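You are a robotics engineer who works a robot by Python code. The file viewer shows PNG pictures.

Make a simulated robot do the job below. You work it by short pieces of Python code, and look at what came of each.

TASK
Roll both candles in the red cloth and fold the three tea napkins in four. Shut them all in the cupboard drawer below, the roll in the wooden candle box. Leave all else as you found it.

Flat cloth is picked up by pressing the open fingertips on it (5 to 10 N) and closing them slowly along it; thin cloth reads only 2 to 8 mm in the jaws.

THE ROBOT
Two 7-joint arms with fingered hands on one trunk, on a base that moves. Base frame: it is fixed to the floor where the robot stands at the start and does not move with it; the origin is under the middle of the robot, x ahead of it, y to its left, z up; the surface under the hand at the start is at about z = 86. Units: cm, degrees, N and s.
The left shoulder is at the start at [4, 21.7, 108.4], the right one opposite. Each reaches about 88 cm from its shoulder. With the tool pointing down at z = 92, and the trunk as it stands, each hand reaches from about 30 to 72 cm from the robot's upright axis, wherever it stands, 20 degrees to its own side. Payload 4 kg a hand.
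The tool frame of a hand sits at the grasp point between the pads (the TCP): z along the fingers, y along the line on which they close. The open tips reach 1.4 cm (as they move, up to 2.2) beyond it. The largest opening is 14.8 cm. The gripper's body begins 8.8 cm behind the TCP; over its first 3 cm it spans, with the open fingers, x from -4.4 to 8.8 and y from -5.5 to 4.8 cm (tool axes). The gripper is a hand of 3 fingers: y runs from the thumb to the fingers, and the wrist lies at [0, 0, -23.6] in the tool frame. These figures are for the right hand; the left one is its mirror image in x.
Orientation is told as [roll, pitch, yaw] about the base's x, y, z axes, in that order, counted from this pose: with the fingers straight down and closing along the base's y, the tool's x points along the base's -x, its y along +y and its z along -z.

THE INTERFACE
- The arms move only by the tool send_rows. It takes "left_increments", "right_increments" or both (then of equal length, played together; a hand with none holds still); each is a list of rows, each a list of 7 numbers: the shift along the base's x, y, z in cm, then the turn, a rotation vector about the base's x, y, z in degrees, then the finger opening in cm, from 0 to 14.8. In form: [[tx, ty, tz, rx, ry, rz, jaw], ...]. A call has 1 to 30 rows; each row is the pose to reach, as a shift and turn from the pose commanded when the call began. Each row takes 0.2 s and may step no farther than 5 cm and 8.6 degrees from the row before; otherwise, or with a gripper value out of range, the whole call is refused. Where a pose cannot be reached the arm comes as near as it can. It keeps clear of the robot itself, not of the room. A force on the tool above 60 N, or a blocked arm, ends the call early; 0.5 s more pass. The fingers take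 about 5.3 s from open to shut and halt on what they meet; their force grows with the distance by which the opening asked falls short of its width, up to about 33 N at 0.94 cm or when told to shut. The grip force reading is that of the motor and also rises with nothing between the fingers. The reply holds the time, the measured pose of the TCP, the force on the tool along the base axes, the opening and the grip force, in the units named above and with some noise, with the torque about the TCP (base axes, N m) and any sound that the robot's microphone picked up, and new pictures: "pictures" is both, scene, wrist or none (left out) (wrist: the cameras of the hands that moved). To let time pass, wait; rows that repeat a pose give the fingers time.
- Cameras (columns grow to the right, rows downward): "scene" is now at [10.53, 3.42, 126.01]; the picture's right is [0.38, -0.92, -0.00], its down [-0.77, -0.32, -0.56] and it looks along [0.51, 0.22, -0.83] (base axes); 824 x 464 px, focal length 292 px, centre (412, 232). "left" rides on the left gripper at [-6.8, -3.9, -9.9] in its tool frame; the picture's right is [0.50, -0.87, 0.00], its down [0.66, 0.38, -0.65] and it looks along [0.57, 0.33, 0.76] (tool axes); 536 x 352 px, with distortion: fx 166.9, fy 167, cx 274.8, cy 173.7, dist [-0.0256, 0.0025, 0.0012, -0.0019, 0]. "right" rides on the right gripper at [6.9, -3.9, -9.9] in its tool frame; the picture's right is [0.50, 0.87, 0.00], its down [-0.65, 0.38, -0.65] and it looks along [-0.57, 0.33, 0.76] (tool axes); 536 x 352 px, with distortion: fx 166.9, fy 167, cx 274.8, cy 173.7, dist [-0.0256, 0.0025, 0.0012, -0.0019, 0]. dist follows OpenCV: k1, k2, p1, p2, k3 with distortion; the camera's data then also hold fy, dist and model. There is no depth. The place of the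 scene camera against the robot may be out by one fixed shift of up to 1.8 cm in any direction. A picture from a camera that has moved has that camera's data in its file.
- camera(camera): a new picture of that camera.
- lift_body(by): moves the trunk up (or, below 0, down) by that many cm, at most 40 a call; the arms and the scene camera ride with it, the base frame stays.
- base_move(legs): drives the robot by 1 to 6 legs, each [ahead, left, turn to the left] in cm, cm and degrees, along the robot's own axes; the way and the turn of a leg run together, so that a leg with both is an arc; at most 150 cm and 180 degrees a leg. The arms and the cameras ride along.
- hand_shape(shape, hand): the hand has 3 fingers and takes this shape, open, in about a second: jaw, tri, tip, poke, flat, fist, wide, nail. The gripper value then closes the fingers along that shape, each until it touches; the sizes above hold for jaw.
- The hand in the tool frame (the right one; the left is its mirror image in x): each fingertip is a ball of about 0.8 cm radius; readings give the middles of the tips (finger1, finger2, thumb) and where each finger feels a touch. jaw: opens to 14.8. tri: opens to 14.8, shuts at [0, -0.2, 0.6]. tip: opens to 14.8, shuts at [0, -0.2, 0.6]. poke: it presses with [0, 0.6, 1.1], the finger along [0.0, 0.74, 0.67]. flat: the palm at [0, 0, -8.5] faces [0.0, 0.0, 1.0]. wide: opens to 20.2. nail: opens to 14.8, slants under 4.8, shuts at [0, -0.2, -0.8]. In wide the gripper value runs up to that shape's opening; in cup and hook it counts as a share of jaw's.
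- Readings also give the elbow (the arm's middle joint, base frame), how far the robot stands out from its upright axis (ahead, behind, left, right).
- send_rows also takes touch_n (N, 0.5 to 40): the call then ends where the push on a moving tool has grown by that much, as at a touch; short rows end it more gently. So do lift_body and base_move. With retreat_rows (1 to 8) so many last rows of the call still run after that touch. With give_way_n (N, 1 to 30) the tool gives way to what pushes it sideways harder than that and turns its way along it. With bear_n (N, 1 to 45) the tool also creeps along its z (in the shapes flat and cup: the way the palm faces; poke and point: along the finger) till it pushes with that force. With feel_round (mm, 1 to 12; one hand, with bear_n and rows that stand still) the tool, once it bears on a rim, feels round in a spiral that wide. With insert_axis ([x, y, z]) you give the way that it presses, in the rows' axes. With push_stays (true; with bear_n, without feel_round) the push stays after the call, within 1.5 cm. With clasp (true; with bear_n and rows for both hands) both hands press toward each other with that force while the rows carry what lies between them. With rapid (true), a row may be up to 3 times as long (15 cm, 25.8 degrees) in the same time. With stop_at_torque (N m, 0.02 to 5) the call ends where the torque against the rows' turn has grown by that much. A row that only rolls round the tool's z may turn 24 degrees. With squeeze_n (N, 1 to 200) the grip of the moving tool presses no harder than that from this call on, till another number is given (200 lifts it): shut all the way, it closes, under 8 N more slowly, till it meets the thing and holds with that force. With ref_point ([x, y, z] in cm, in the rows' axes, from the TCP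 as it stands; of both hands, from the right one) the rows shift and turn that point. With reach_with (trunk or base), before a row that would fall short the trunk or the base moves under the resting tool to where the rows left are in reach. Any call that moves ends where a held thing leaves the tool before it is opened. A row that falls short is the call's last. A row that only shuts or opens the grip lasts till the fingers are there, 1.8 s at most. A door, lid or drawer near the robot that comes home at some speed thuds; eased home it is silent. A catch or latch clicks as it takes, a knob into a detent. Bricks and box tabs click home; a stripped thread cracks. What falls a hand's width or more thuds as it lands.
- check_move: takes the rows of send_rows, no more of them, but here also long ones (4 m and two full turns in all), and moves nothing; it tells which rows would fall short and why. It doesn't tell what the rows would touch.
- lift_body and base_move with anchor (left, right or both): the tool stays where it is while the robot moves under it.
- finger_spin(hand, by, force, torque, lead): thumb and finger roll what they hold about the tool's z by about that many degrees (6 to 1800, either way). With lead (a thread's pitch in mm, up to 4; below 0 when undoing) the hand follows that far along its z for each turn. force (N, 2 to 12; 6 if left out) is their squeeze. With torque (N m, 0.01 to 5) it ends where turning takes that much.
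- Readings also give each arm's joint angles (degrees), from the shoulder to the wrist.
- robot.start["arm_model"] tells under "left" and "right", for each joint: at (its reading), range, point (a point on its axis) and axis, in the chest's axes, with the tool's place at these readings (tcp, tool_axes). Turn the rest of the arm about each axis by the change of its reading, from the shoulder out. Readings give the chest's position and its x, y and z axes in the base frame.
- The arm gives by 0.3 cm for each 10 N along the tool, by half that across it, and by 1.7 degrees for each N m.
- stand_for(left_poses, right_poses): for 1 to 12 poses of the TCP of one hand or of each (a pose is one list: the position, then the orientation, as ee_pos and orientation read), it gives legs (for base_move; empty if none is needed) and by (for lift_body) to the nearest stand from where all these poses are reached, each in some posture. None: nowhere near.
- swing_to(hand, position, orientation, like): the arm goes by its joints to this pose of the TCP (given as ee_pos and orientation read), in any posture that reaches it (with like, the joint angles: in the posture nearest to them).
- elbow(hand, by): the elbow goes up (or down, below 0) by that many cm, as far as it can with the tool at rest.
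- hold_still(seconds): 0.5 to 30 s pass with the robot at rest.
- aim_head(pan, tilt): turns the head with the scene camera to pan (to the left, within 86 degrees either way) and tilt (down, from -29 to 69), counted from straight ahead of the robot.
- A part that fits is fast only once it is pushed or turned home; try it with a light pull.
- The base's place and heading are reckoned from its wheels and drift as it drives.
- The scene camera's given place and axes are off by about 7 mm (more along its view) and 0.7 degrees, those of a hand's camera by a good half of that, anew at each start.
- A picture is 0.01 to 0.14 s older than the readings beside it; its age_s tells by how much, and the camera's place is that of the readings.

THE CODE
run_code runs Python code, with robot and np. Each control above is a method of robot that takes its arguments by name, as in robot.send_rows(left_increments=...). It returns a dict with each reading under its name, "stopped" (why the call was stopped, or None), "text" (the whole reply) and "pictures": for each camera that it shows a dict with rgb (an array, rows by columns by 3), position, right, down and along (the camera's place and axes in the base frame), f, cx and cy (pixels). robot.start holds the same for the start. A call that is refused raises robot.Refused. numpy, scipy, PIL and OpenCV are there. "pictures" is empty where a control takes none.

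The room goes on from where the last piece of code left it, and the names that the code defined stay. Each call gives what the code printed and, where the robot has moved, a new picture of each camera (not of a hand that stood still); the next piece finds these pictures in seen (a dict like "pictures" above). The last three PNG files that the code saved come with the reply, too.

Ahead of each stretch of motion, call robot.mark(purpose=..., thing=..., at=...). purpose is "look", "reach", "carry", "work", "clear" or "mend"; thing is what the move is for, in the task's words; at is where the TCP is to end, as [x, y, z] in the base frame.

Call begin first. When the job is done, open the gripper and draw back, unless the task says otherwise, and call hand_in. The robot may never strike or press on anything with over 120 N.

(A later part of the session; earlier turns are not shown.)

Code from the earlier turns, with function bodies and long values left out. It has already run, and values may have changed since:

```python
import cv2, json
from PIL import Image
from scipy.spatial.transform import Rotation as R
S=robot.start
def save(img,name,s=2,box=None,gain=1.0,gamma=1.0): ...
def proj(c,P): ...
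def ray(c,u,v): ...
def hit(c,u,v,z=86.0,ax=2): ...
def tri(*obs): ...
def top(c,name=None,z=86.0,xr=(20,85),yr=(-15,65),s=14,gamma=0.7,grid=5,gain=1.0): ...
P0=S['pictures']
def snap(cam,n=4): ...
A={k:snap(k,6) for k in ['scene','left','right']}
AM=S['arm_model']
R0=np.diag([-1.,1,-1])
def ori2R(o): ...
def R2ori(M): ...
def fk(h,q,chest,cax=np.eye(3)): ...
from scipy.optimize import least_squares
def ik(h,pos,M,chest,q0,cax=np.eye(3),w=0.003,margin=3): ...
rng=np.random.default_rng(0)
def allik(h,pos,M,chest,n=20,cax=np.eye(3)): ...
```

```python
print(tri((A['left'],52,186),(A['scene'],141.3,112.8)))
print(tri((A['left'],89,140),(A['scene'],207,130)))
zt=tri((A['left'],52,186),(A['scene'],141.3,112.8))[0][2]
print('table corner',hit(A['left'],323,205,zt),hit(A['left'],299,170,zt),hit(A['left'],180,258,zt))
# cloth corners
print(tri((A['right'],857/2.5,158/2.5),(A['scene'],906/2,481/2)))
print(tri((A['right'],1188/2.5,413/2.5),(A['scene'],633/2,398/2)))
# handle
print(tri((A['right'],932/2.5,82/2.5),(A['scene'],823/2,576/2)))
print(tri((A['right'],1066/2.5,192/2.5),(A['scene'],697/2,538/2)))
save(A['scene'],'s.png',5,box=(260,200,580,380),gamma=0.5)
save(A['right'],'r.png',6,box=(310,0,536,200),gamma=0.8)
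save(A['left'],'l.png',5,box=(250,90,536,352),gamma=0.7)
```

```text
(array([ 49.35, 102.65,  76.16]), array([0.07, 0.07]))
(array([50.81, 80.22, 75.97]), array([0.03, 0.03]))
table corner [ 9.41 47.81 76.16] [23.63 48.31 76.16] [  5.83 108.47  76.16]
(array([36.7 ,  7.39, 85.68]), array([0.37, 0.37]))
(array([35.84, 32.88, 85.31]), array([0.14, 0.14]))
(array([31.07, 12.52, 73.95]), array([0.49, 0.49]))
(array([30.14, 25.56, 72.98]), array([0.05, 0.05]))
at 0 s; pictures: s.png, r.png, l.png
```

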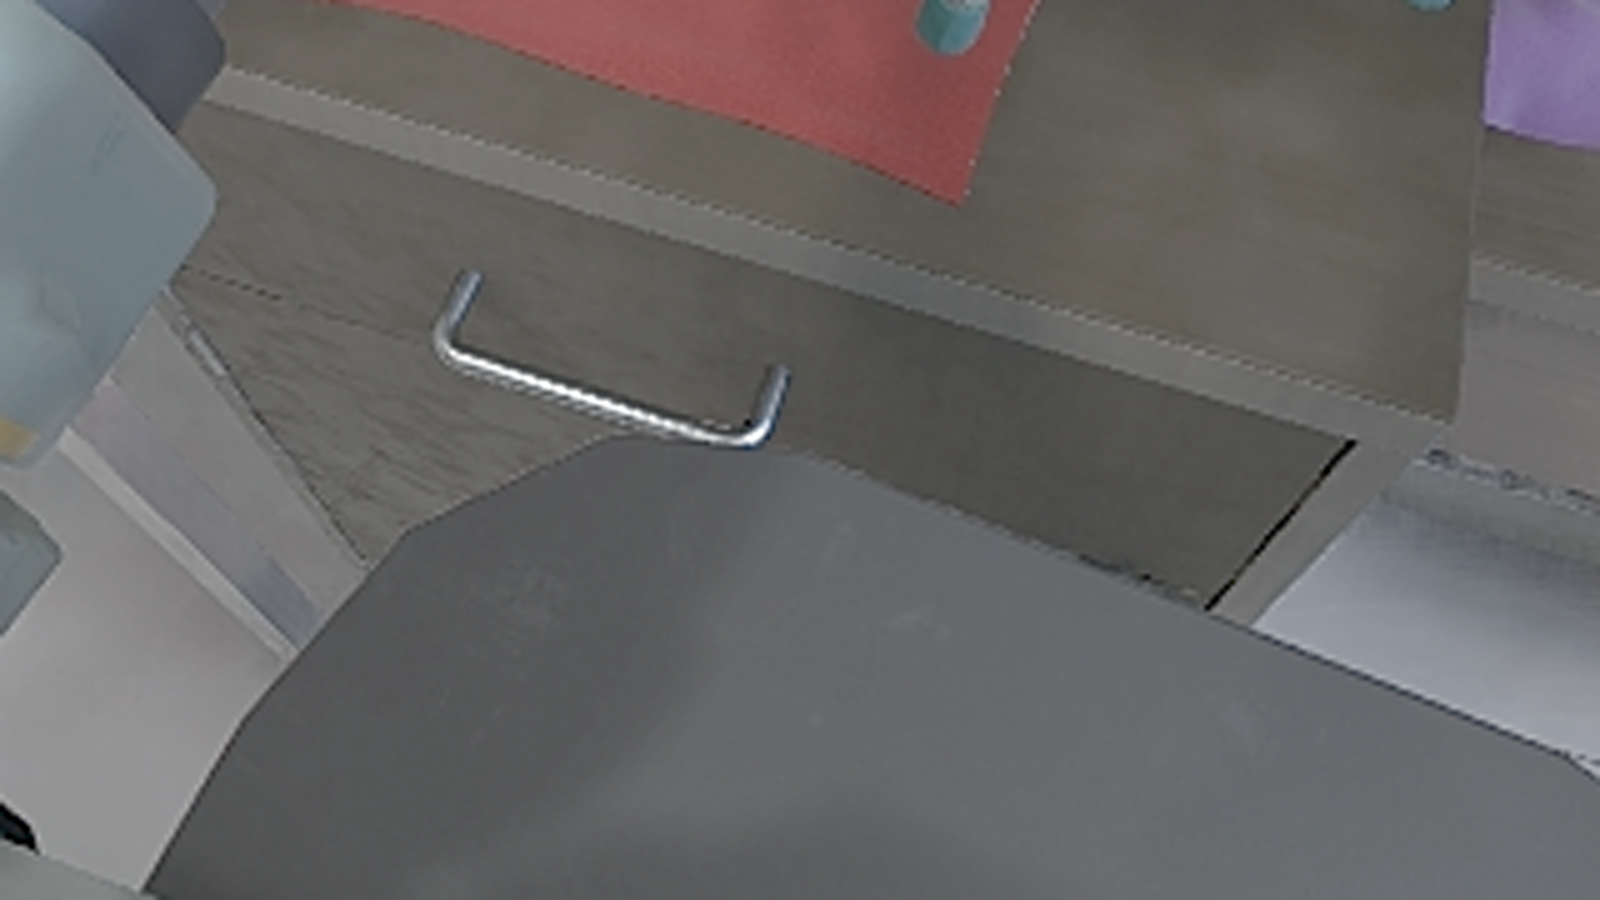

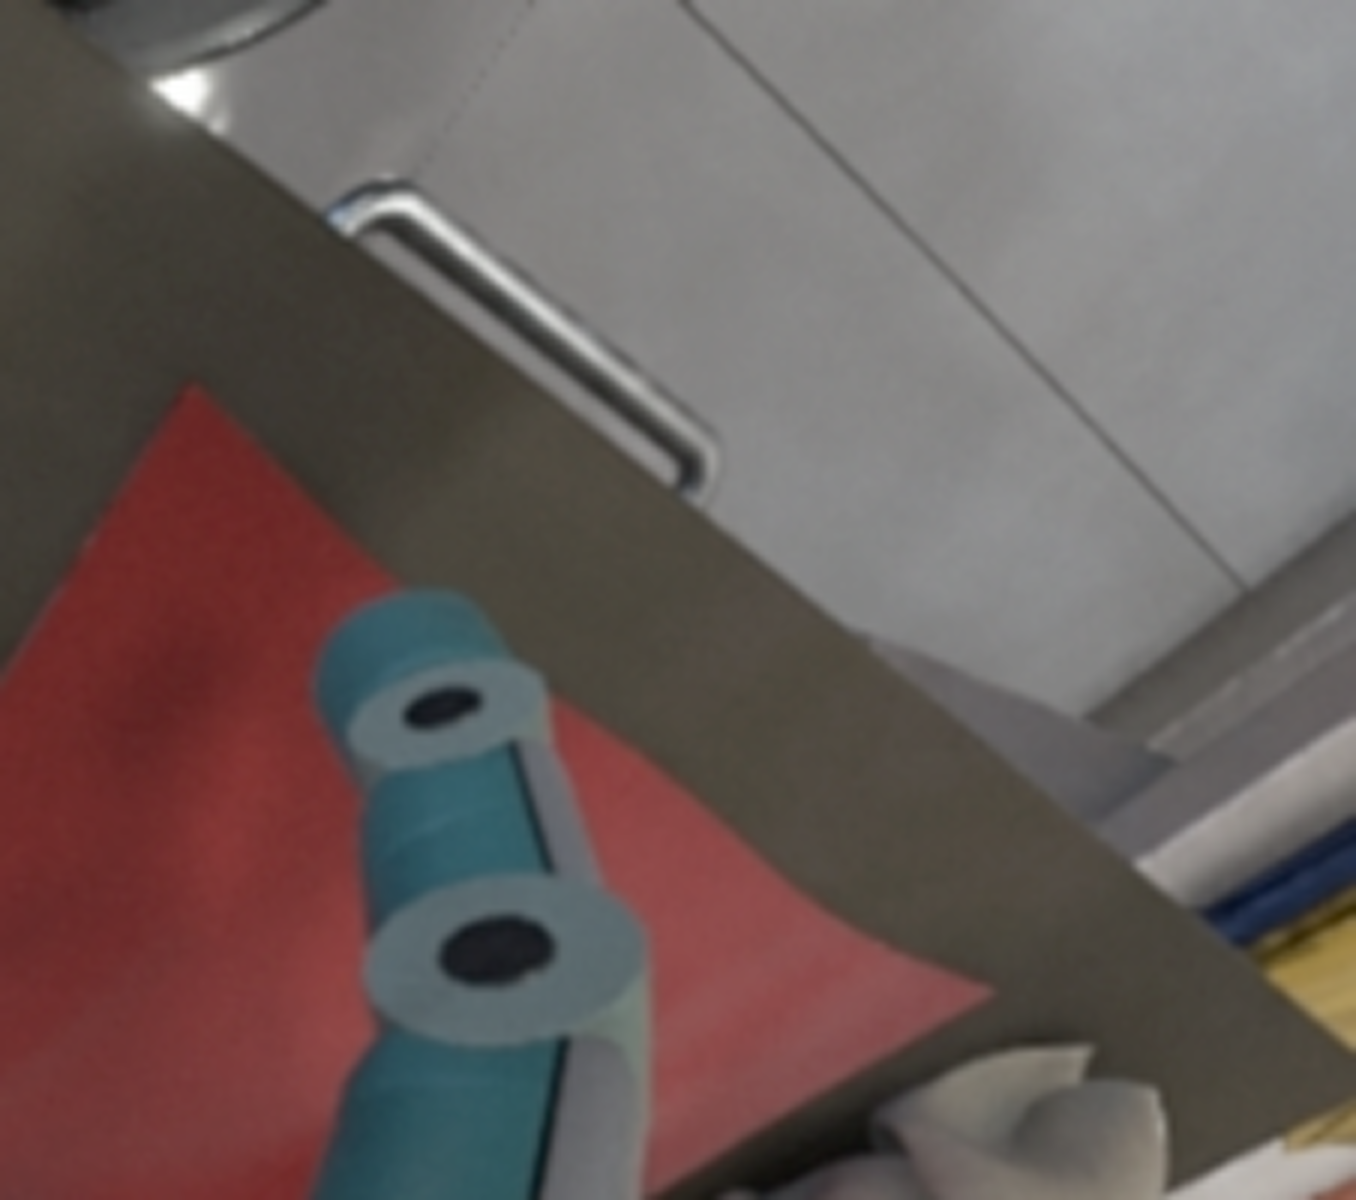

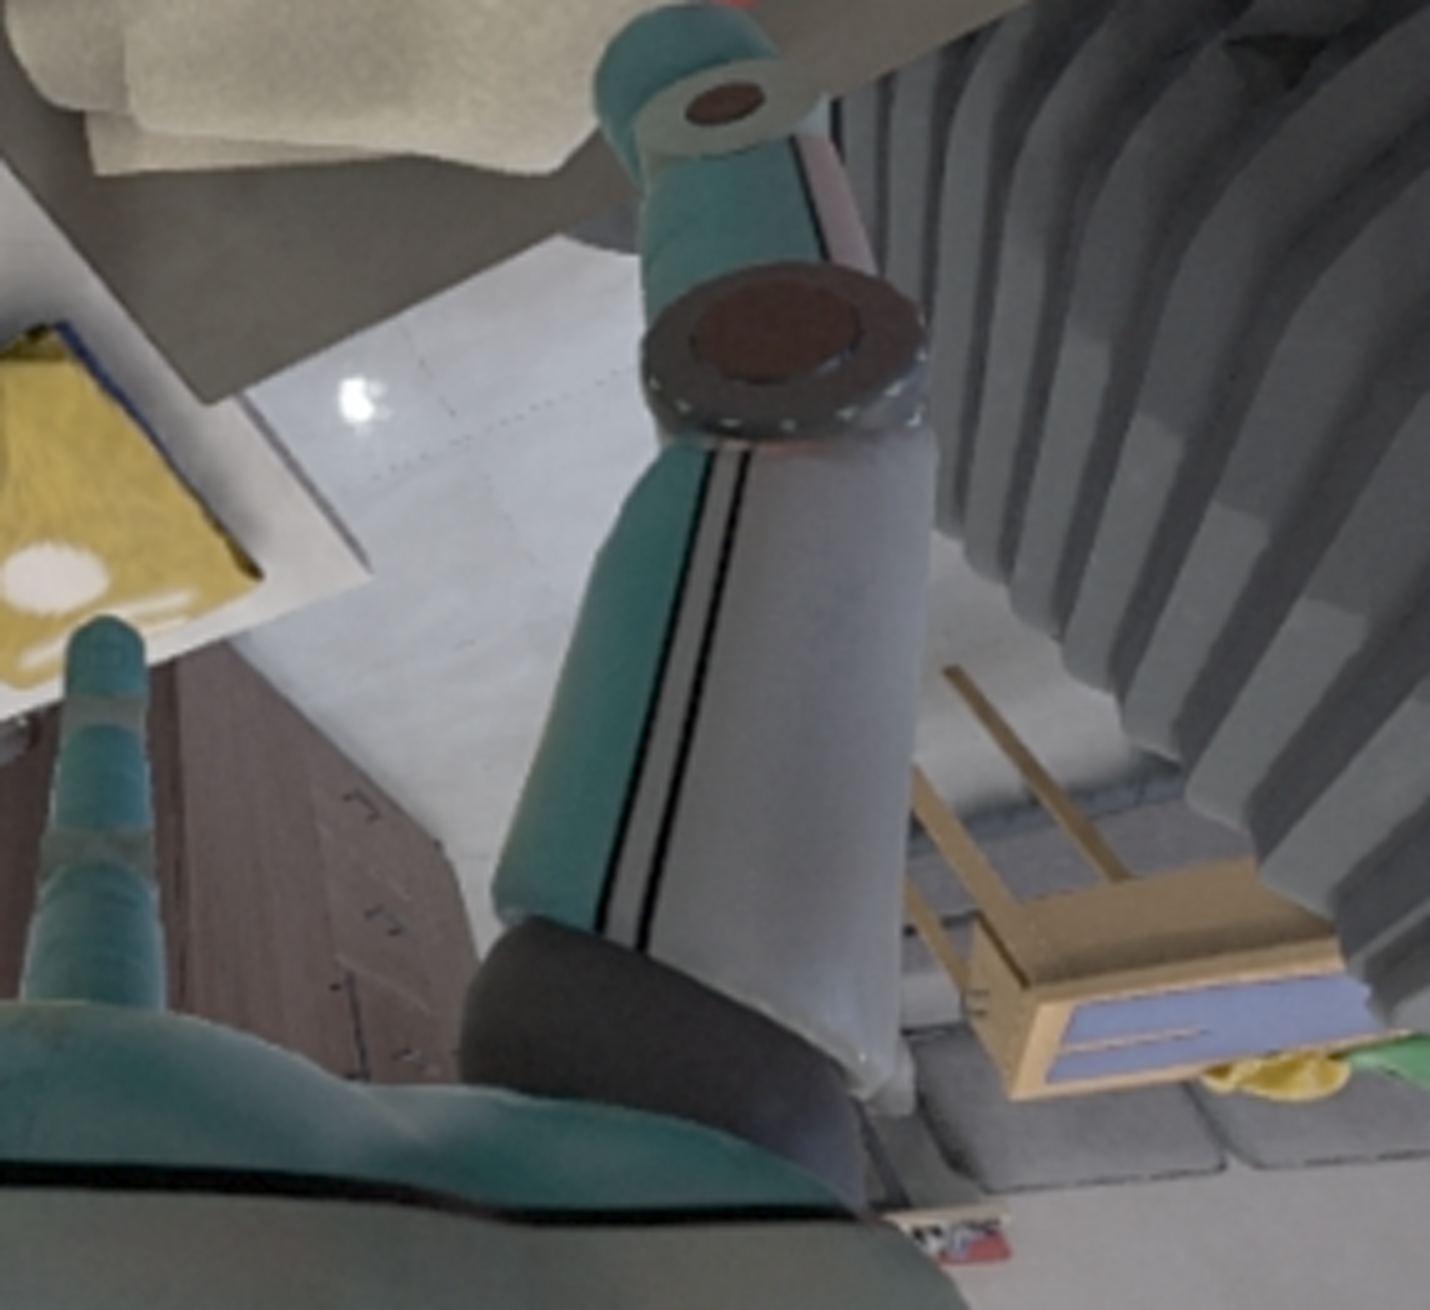

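```python
ST=dict(S)
def upd(r,show=True):
    global ST
    ST.update({k:v for k,v in r.items() if k!='pictures'})
    if show:
        s='t=%.1f stop=%s'%(r['time_s'],r['stopped'])
        for h in ['left','right']:
            if h+'_ee_pos' in r:
                s+='\n  %s p=%s o=%s F=%s w=%s g=%s q=%s'%(h[0],list(r[h+'_ee_pos']),list(r[h+'_orientation']),list(r[h+'_ft_force']),r[h+'_width'],r[h+'_gripper_force'],[int(x) for x in r[h+'_joint angles']])
        print(s.replace('np.float64',''))
    return r
robot.mark(purpose='reach',thing='candles',at=[45,55,104])
r=upd(robot.lift_body(by=10))
r=upd(robot.base_move(legs=[[0,17,3.8]],anchor='right'))
print(r['text'])
ch=np.array(r['chest position'])
q,e=ik('left',np.array([45,56,104.]),ori2R([0,0,90]),ch,[75,40,-82,95,-135,110,30],r['chest axes']); print(q,e,fk('left',q,ch,r['chest axes'])[2].round(0))
```

```text
t=1.9 stop=None
  l p=[39.49, 45.14, 104.09] o=[-0.1, 0.2, -0.1] F=[0.2, -0.5, -0.1] w=14.78 g=0.1 q=[98, -11, 82, 108, -61, -118, 31]
  r p=[44.96, 5.31, 103.28] o=[0.0, 0.3, -0.1] F=[0.1, 0.1, -0.6] w=14.78 g=0.1 q=[101, 5, -88, 92, -116, 112, 139]
t=6.1 stop=None
  l p=[35.86, 64.13, 104.28] o=[0.0, 0.1, 3.7] F=[-0.3, 0.1, 0.2] w=14.78 g=0.1 q=[99, -11, 82, 108, -61, -118, 31]
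  r p=[44.93, 4.84, 103.36] o=[0.1, 0.1, -0.1] F=[0.6, 0.6, -0.3] w=14.78 g=0.0 q=[102, 36, -90, 112, -115, 113, 132]
time_s: 6.1
left_ee_pos: [35.86, 64.13, 104.28]
left_orientation: [0.0, 0.1, 3.7]
left_ft_force: [-0.3, 0.1, 0.2]
left_wrist_torque: [-0.02, -0.04, -0.01]
left_width: 14.78
left_gripper_force: 0.1
left_shape: jaw
left_fingertips: [[-7.15, 4.1, 0.62], [7.01, 4.04, 0.62], [-0.03, -8.14, 0.56]]
left_joint angles: [99.0, -11.4, 82.1, 108.4, -61.2, -118.8, 31.9]
left_elbow: [38.1, 36.6, 124.4]
right_ee_pos: [44.93, 4.84, 103.36]
right_orientation: [0.1, 0.1, -0.1]
right_ft_force: [0.6, 0.6, -0.3]
right_wrist_torque: [-0.1, 0.11, 0.02]
right_width: 14.78
right_gripper_force: 0.0
right_shape: jaw
right_fingertips: [[7.14, 4.04, 0.64], [-7.1, 4.13, 0.64], [0.03, -8.2, 0.6]]
right_joint angles: [102.6, 36.4, -90.2, 112.0, -115.4, 113.6, 132.3]
right_elbow: [36.5, -21.9, 125.2]
trunk travel left (down, up): [-35.4, 15.2]
robot x, y, heading: [-0.54, 16.51, 3.5]
stands out: [53.0, 28.0, 51.0, 47.0]
chest position: [0.03, 16.67, 118.26]
chest axes: [[0.9979, 0.065, -0.0047], [-0.065, 0.9979, 0.0004], [0.0047, -0.0001, 1.0]]
head pan, tilt: [22.6, 55.9]
[  99.24802777   59.04060903  -86.30991296   97.74718559 -127.84655126
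  125.69322028   -8.53738783] 0.0015268838923227686 [[  3.  31. 118.]
 [  2.  38. 118.]
 [  7.  48. 119.]
 [ 21.  69. 122.]
 [ 30.  67. 124.]
 [ 45.  56. 128.]
 [ 45.  56. 122.]]
at 6 s; pictures: scene, right, left
```

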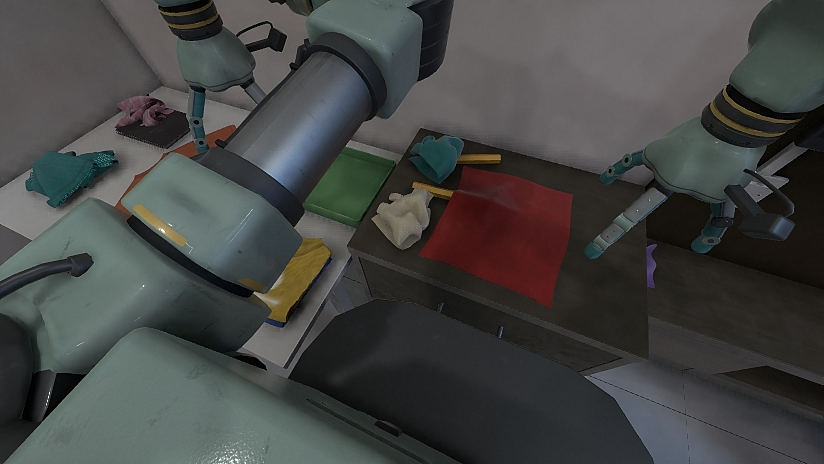

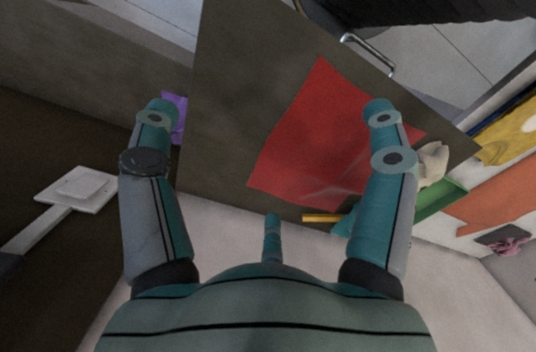

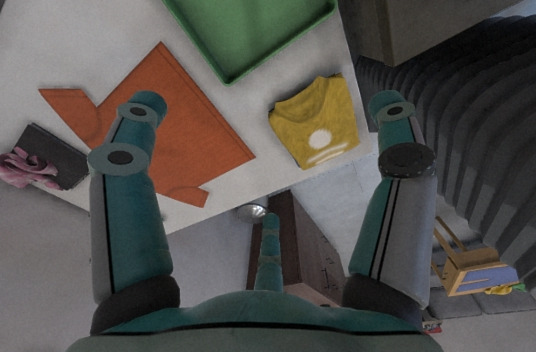

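```python
B={k:snap(k,6) for k in ['scene','left','right']}
save(B['scene'],'s.png',5,box=(340,110,680,370),gamma=0.65)
top(B['scene'],'t.png',z=85.6,xr=(28,80),yr=(-18,52),s=18)
save(B['right'],'r.png',3,gamma=0.7)
```

```text
at 6 s; pictures: s.png, t.png, r.png
```

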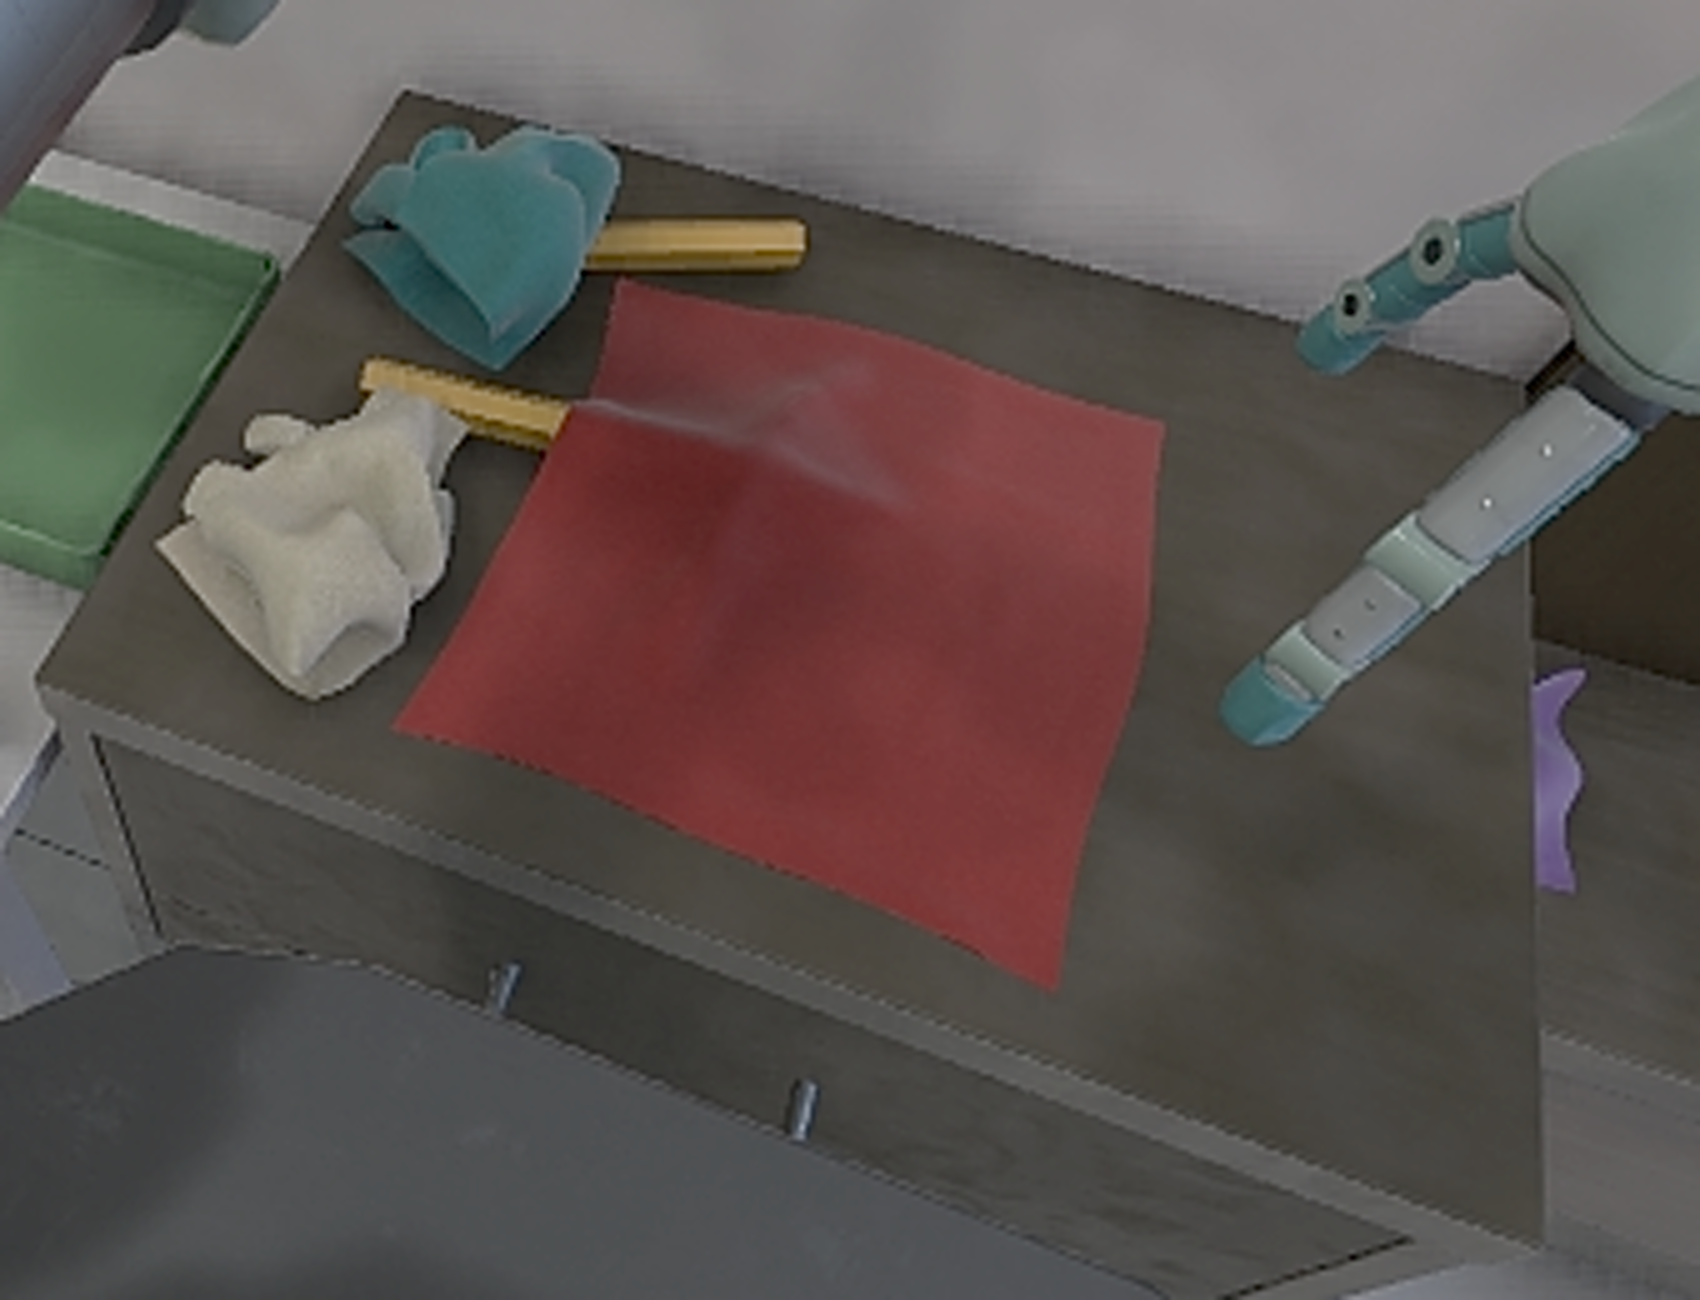

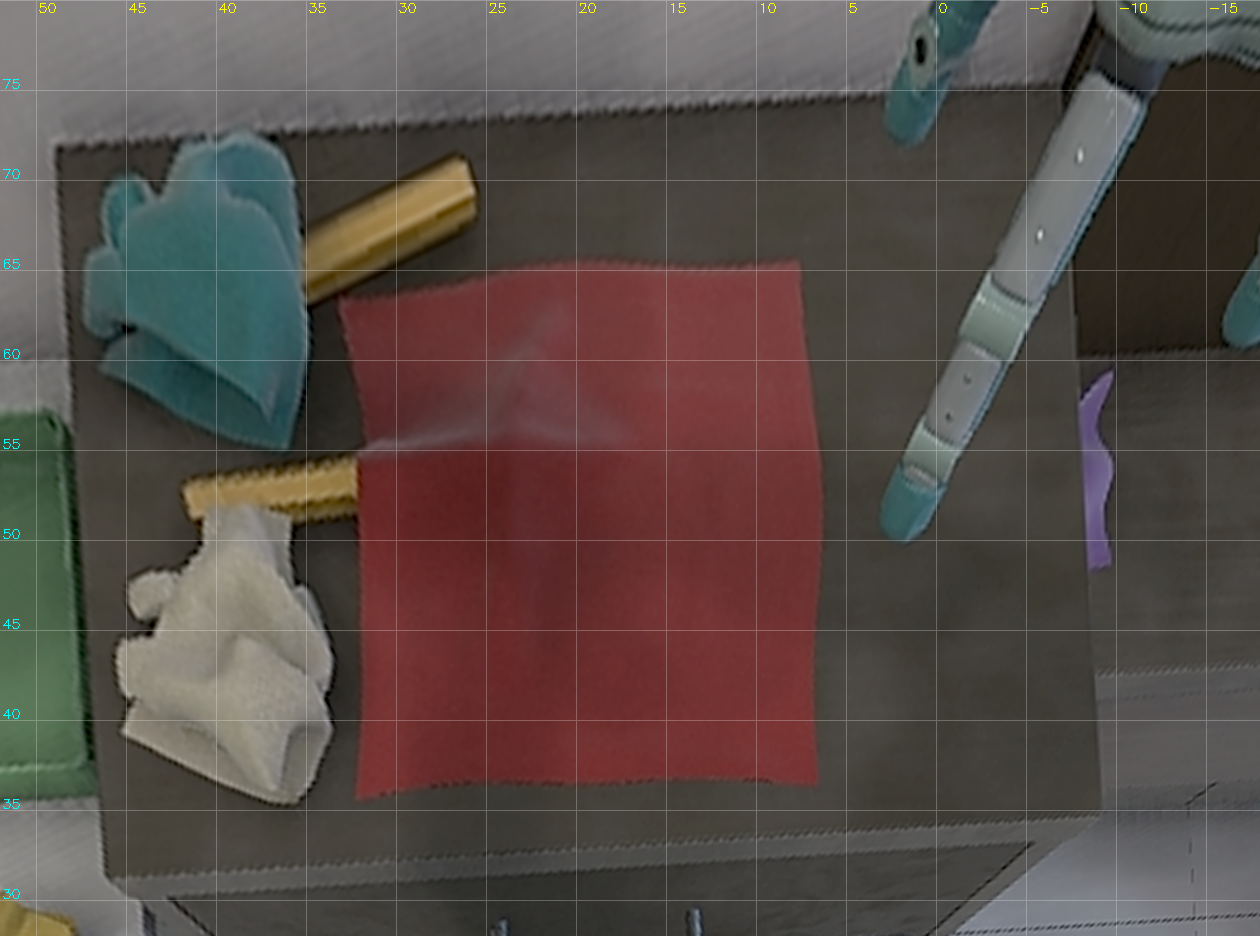

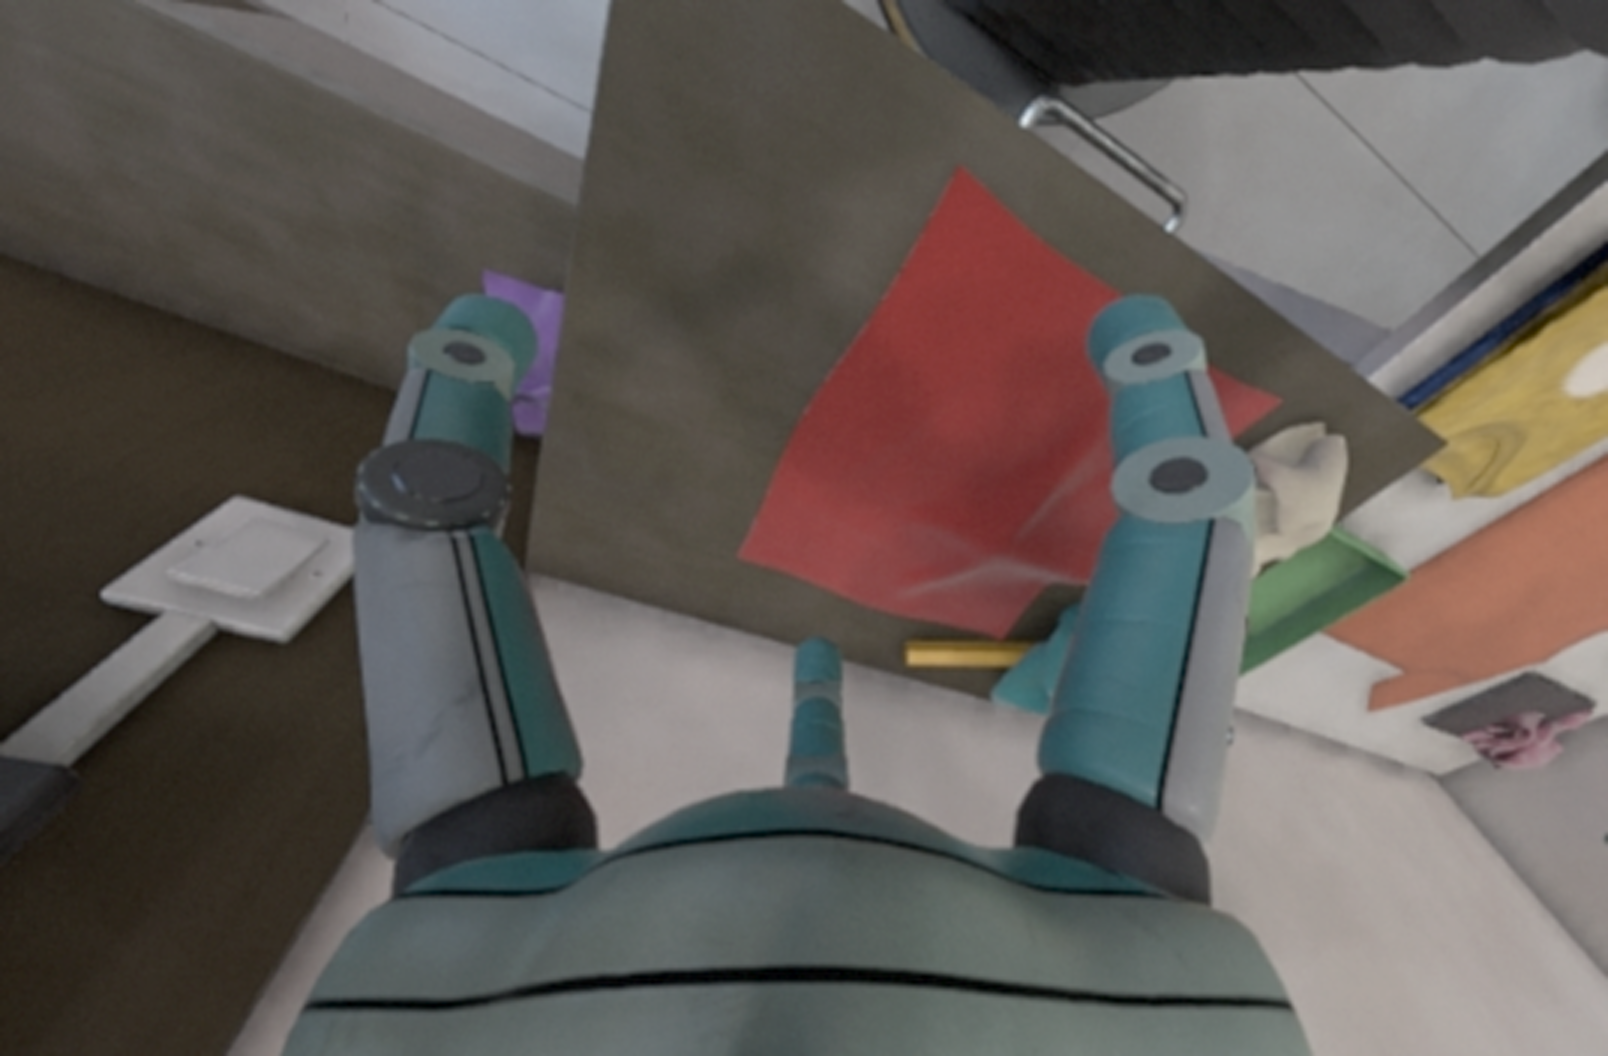

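```python
print(tri((A['scene'],583,229.8),(B['scene'],340+1574/5,110+891/5),(B['right'],485/3,270/3),(A['right'],334/2.5,261/2.5)))
print(tri((A['scene'],584.3,184.5),(B['scene'],340+1586/5,110+671/5)))
save(A['scene'],'s.png',14,box=(540,165,610,240),gamma=0.7)
save(B['right'],'r.png',14,box=(140,70,215,160),gamma=0.7)
save(B['scene'],'t.png',7,box=(0,80,200,220),gamma=0.7)
```

```text
(array([ 60.79, -18.01,  70.16]), array([0.37, 1.06, 0.62, 0.8 ]))
(array([ 67.03, -14.71,  77.69]), array([0.03, 0.03]))
at 6 s; pictures: s.png, r.png, t.png
```

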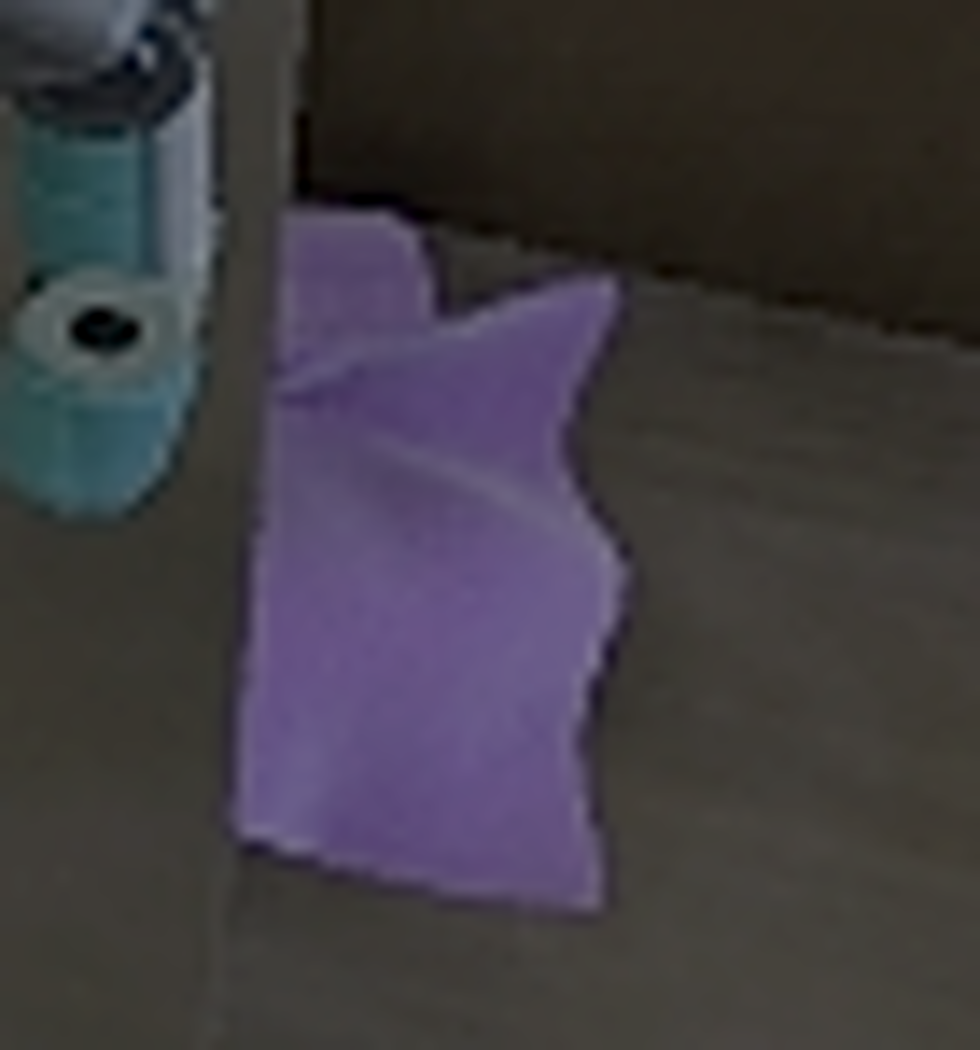

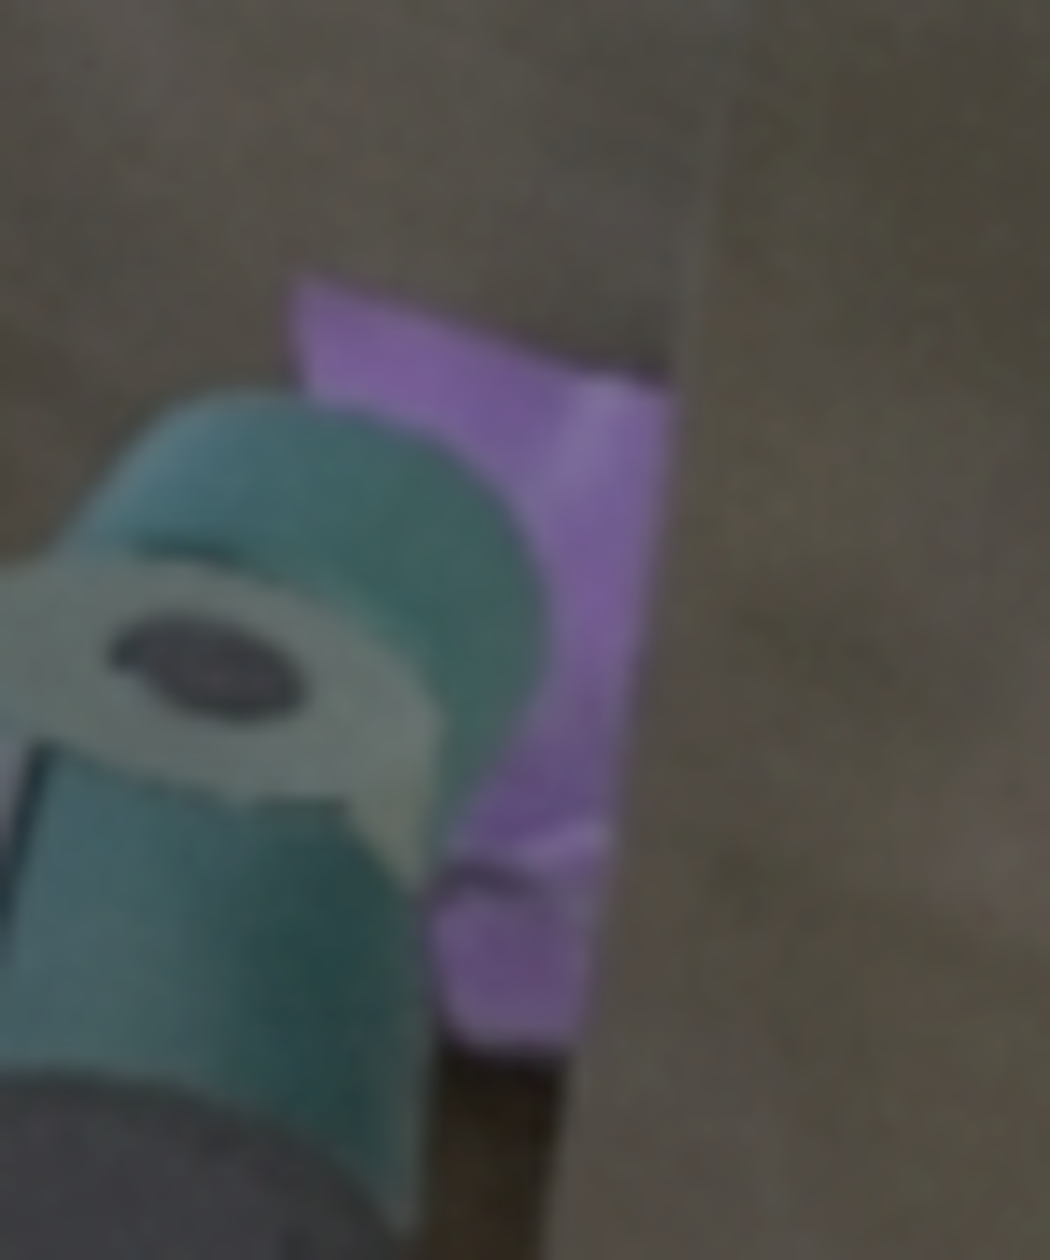

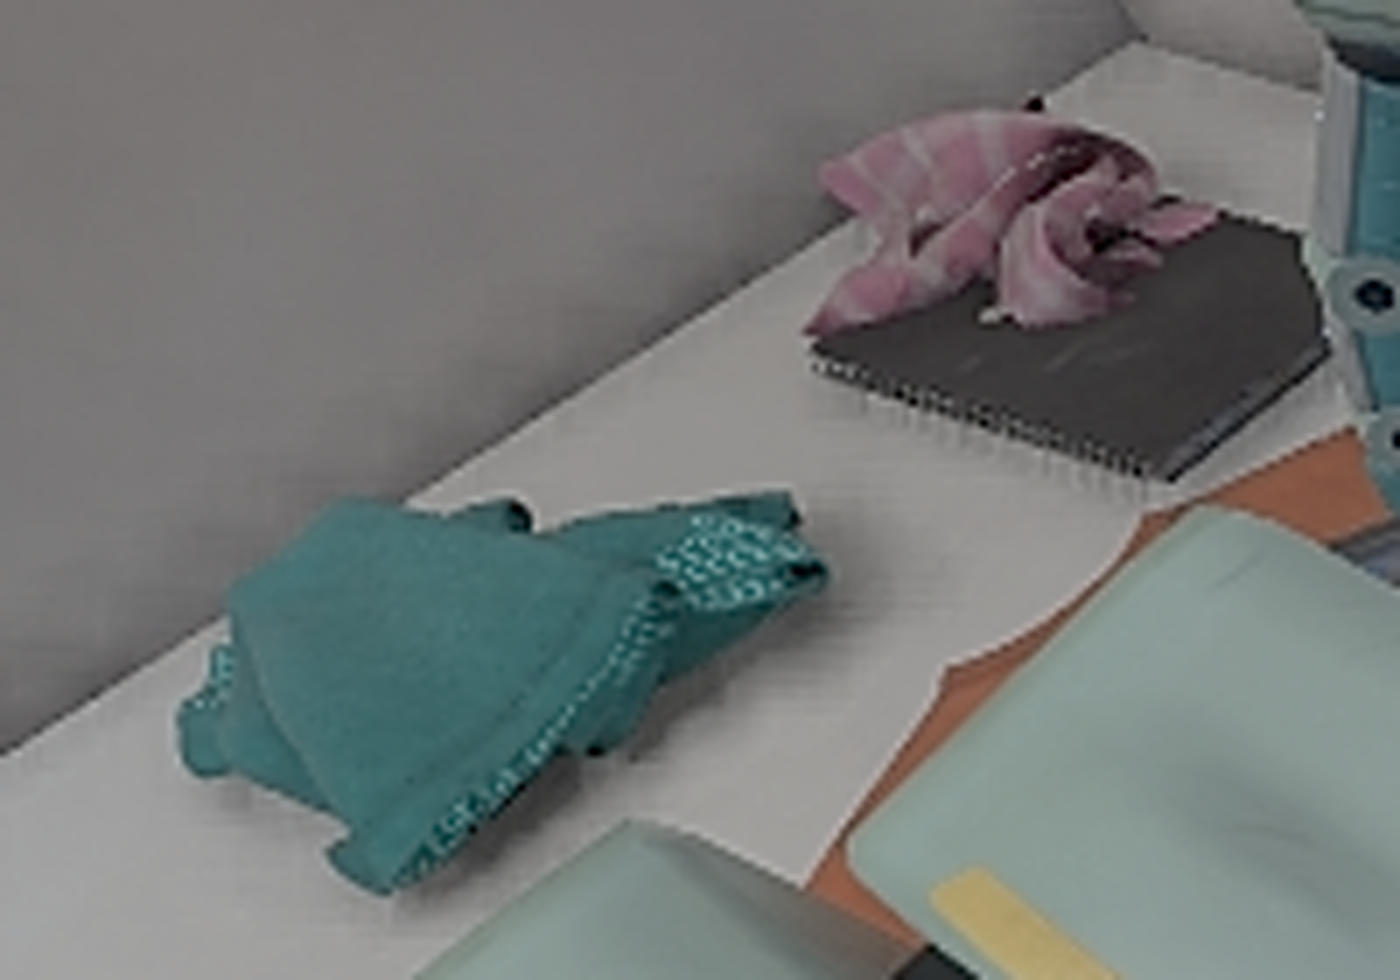

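```python
def chest(): return np.array(ST['chest position']),ST['chest axes']
ch,cax=chest()
for tgt in ([42,46,104.],[51,37,88.]):
    for q3 in (-60,-85):
        q,e=ik('left',np.array(tgt),ori2R([0,0,96]),ch,[75,40,q3,95,-135,110,10],cax); print(q.round(0),round(e,3),fk('left',q,ch,cax)[2][3].round(0))
q,e=ik('left',np.array([42,46,104.]),ori2R([0,0,96]),ch,[75,40,-85,95,-135,110,10],cax)
q0=np.array(ST['left_joint angles'])
for a in np.linspace(0,1,9):
    p,T,pts,_=fk('left',q0+(q-q0)*a,ch,cax); print(p.round(0),T[:,2].round(2),pts[3].round(0),pts[5].round(0))
```

```text
[  90.   52.  -72.  112. -134.  136.   13.] 0.001 [ 25.  67. 119.]
[  95.   52.  -79.  112. -128.  129.   17.] 0.001 [ 25.  67. 121.]
[  72.   32.  -75.   92. -145.  118.   19.] 0.001 [ 32.  57. 109.]
[  76.   33.  -81.   92. -138.  112.   24.] 0.0 [ 32.  58. 111.]
[ 35.  64. 105.] [ 0.  0. -1.] [ 38.  36. 124.] [ 35.  64. 128.]
[ 28.  81. 120.] [-0.07  0.66 -0.74] [ 38.  41. 125.] [ 30.  65. 137.]
[ 17.  84. 142.] [-0.38  0.92 -0.09] [ 37.  46. 126.] [ 26.  62. 145.]
[ 10.  70. 164.] [-0.58  0.55  0.6 ] [ 36.  50. 126.] [ 24.  57. 150.]
[ 16.  47. 173.] [-0.4  -0.19  0.9 ] [ 35.  53. 125.] [ 25.  51. 152.]
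[ 31.  28. 165.] [ 0.1  -0.78  0.62] [ 33.  57. 125.] [ 29.  46. 150.]
[ 46.  23. 144.] [ 0.52 -0.85 -0.07] [ 31.  60. 124.] [ 34.  43. 145.]
[ 51.  32. 120.] [ 0.5  -0.46 -0.74] [ 28.  64. 122.] [ 39.  43. 137.]
[ 42.  46. 104.] [-0. -0. -1.] [ 25.  67. 121.] [ 42.  46. 128.]
at 6 s; pictures: none, as the robot has not moved
```

```python
robot.mark(purpose='reach',thing='first candle',at=[44,42,104])
try:
    r=upd(robot.swing_to(hand='left',position=[44,42,104],orientation=[0,0,96],like=[92,48,-78,108,-128,128,18]))
    print(r['text'][:300])
except robot.Refused as e: print('refused',e)
```

```text
refused it found no way there; nothing moved
at 6 s; pictures: scene
```

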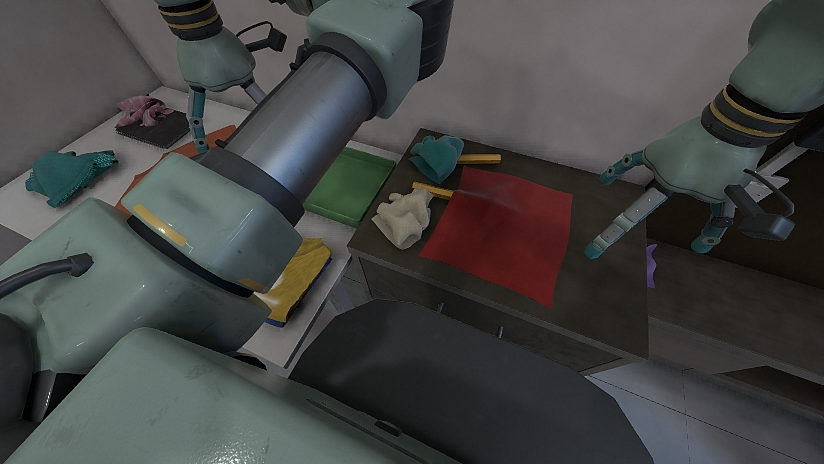

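```python
def dev(h,q0,q1,ch,cax):
    ps=np.array([fk(h,q0+(q1-q0)*a,ch,cax)[0] for a in np.linspace(0,1,15)])
    a,b=ps[0],ps[-1]; d=b-a; t=np.clip((ps-a)@d/(d@d+1e-9),0,1)
    return np.linalg.norm(ps-a-t[:,None]*d,axis=1).max().round(1), (min(a[2],b[2])-ps[:,2].min()).round(1), ps[:,0].max().round(0)
def ik_fix(h,pos,M,ch,q0,cax,q3):
    rg=np.array(AM[h]['range']); lo=rg[:,0]+2; hi=rg[:,1]-2
    def f(q):
        p,T,_,_=fk(h,q,ch,cax)
        return np.r_[p-pos,R.from_matrix(T@M.T).as_rotvec()*30,0.3*(q[2]-q3)]
    r=least_squares(f,np.clip(q0,lo+.01,hi-.01),bounds=(lo,hi)); return r.x,np.linalg.norm(r.fun)
for tgt in ([52,37,98.],[52,37,87.],[40,30,87],[64,32,87],[45,15,100]):
  print(tgt)
  for br,qq in (('B',[60,35,-60,100,120,-130,-60]),('A',[75,40,-70,95,-135,110,10])):
    for q3 in (-30,-45,-60,-75,-90):
        q,e=ik_fix('left',np.array(tgt,float),ori2R([0,0,96]),ch,np.array(qq,float),cax,q3)
        if e<0.2: print('  ',br,q.round(0),fk('left',q,ch,cax)[2][3].round(0),dev('left',q0,q,ch,cax))
```

```text
[52, 37, 98.0]
   B [  76.   28.  -60.   90.  136. -147.  -62.] [ 34.  56. 112.] (np.float64(43.9), np.float64(0.0), np.float64(64.0))
   B [  84.   32.  -75.   90.  131. -128.  -75.] [ 33.  57. 116.] (np.float64(50.7), np.float64(0.0), np.float64(65.0))
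   B [  94.   33.  -90.   90.  130. -112.  -83.] [ 33.  58. 120.] (np.float64(57.0), np.float64(0.0), np.float64(64.0))
   A [  76.   29.  -60.   90. -162.  146.   -1.] [ 34.  56. 112.] (np.float64(67.4), np.float64(0.0), np.float64(62.0))
   A [  84.   32.  -75.   90. -140.  128.   14.] [ 33.  57. 116.] (np.float64(71.3), np.float64(0.0), np.float64(60.0))
   A [  94.   33.  -90.   90. -124.  112.   23.] [ 33.  58. 120.] (np.float64(74.8), np.float64(0.0), np.float64(58.0))
[52, 37, 87.0]
   B [  56.   23.  -45.   89.  118. -153.  -68.] [ 31.  52. 101.] (np.float64(35.4), np.float64(0.0), np.float64(66.0))
   B [  63.   28.  -60.   89.  114. -132.  -78.] [ 32.  55. 105.] (np.float64(42.3), np.float64(0.0), np.float64(68.0))
   B [  72.   31.  -75.   89.  114. -117.  -84.] [ 32.  57. 109.] (np.float64(49.0), np.float64(0.0), np.float64(68.0))
   B [  81.   32.  -90.   89.  115. -103.  -89.] [ 33.  57. 113.] (np.float64(55.3), np.float64(0.0), np.float64(68.0))
   A [  64.   28.  -60.   89. -162.  131.    6.] [ 32.  55. 105.] (np.float64(64.4), np.float64(0.0), np.float64(66.0))
   A [  72.   31.  -75.   89. -144.  117.   18.] [ 32.  57. 109.] (np.float64(68.4), np.float64(0.0), np.float64(63.0))
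   A [  81.   32.  -90.   89. -129.  103.   27.] [ 33.  57. 113.] (np.float64(72.3), np.float64(0.0), np.float64(61.0))
[40, 30, 87]
   B [  56.   26.  -60.  117.  129. -150.  -38.] [ 30.  54. 101.] (np.float64(40.2), np.float64(0.0), np.float64(61.0))
   B [  67.   30.  -75.  117.  118. -126.  -51.] [ 32.  56. 106.] (np.float64(48.3), np.float64(0.0), np.float64(61.0))
   B [  78.   32.  -90.  117.  113. -108.  -58.] [ 33.  57. 112.] (np.float64(56.0), np.float64(0.0), np.float64(60.0))
   A [  67.   30.  -75.  117. -151.  126.   40.] [ 32.  56. 106.] (np.float64(67.3), np.float64(0.0), np.float64(51.0))
   A [  78.   32.  -90.  117. -136.  108.   53.] [ 33.  57. 112.] (np.float64(71.4), np.float64(0.0), np.float64(48.0))
[64, 32, 87]
   B [  68.   -1.  -30.   39.   74. -128. -112.] [ 37.  38. 107.] (np.float64(33.2), np.float64(0.0), np.float64(73.0))
   B [  71.    2.  -45.   39.   86. -123. -111.] [ 37.  40. 108.] (np.float64(37.9), np.float64(0.0), np.float64(74.0))
   B [  74.    5.  -60.   39.   97. -116. -111.] [ 38.  41. 110.] (np.float64(42.5), np.float64(0.0), np.float64(75.0))
   B [  78.    7.  -75.   39.  107. -109. -112.] [ 38.  42. 112.] (np.float64(47.0), np.float64(0.0), np.float64(75.0))
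   B [  83.    7.  -90.   39.  117. -101. -115.] [ 38.  42. 114.] (np.float64(51.1), np.float64(0.0), np.float64(75.0))
   A [  74.    5.  -60.   39. -161.  116.   -8.] [ 38.  41. 110.] (np.float64(68.3), np.float64(0.0), np.float64(78.0))
   A [  78.    7.  -75.   39. -143.  109.   -2.] [ 38.  42. 112.] (np.float64(71.1), np.float64(0.0), np.float64(75.0))
   A [  83.    7.  -90.   39. -125.  101.    3.] [ 38.  42. 114.] (np.float64(73.7), np.float64(0.0), np.float64(73.0))
[45, 15, 100]
   B [  86.    5.  -75.   93.  135. -132.  -43.] [ 39.  41. 117.] (np.float64(52.4), np.float64(0.0), np.float64(60.0))
   B [  97.    7.  -90.   93.  133. -110.  -56.] [ 38.  42. 123.] (np.float64(59.4), np.float64(0.0), np.float64(56.0))
   A [  86.    5.  -75.   93. -142.  132.   40.] [ 39.  41. 117.] (np.float64(71.6), np.float64(0.0), np.float64(48.0))
   A [  97.    7.  -90.   93. -118.  110.   53.] [ 38.  42. 123.] (np.float64(75.2), np.float64(0.0), np.float64(45.0))
at 6 s; pictures: none, as the robot has not moved
```

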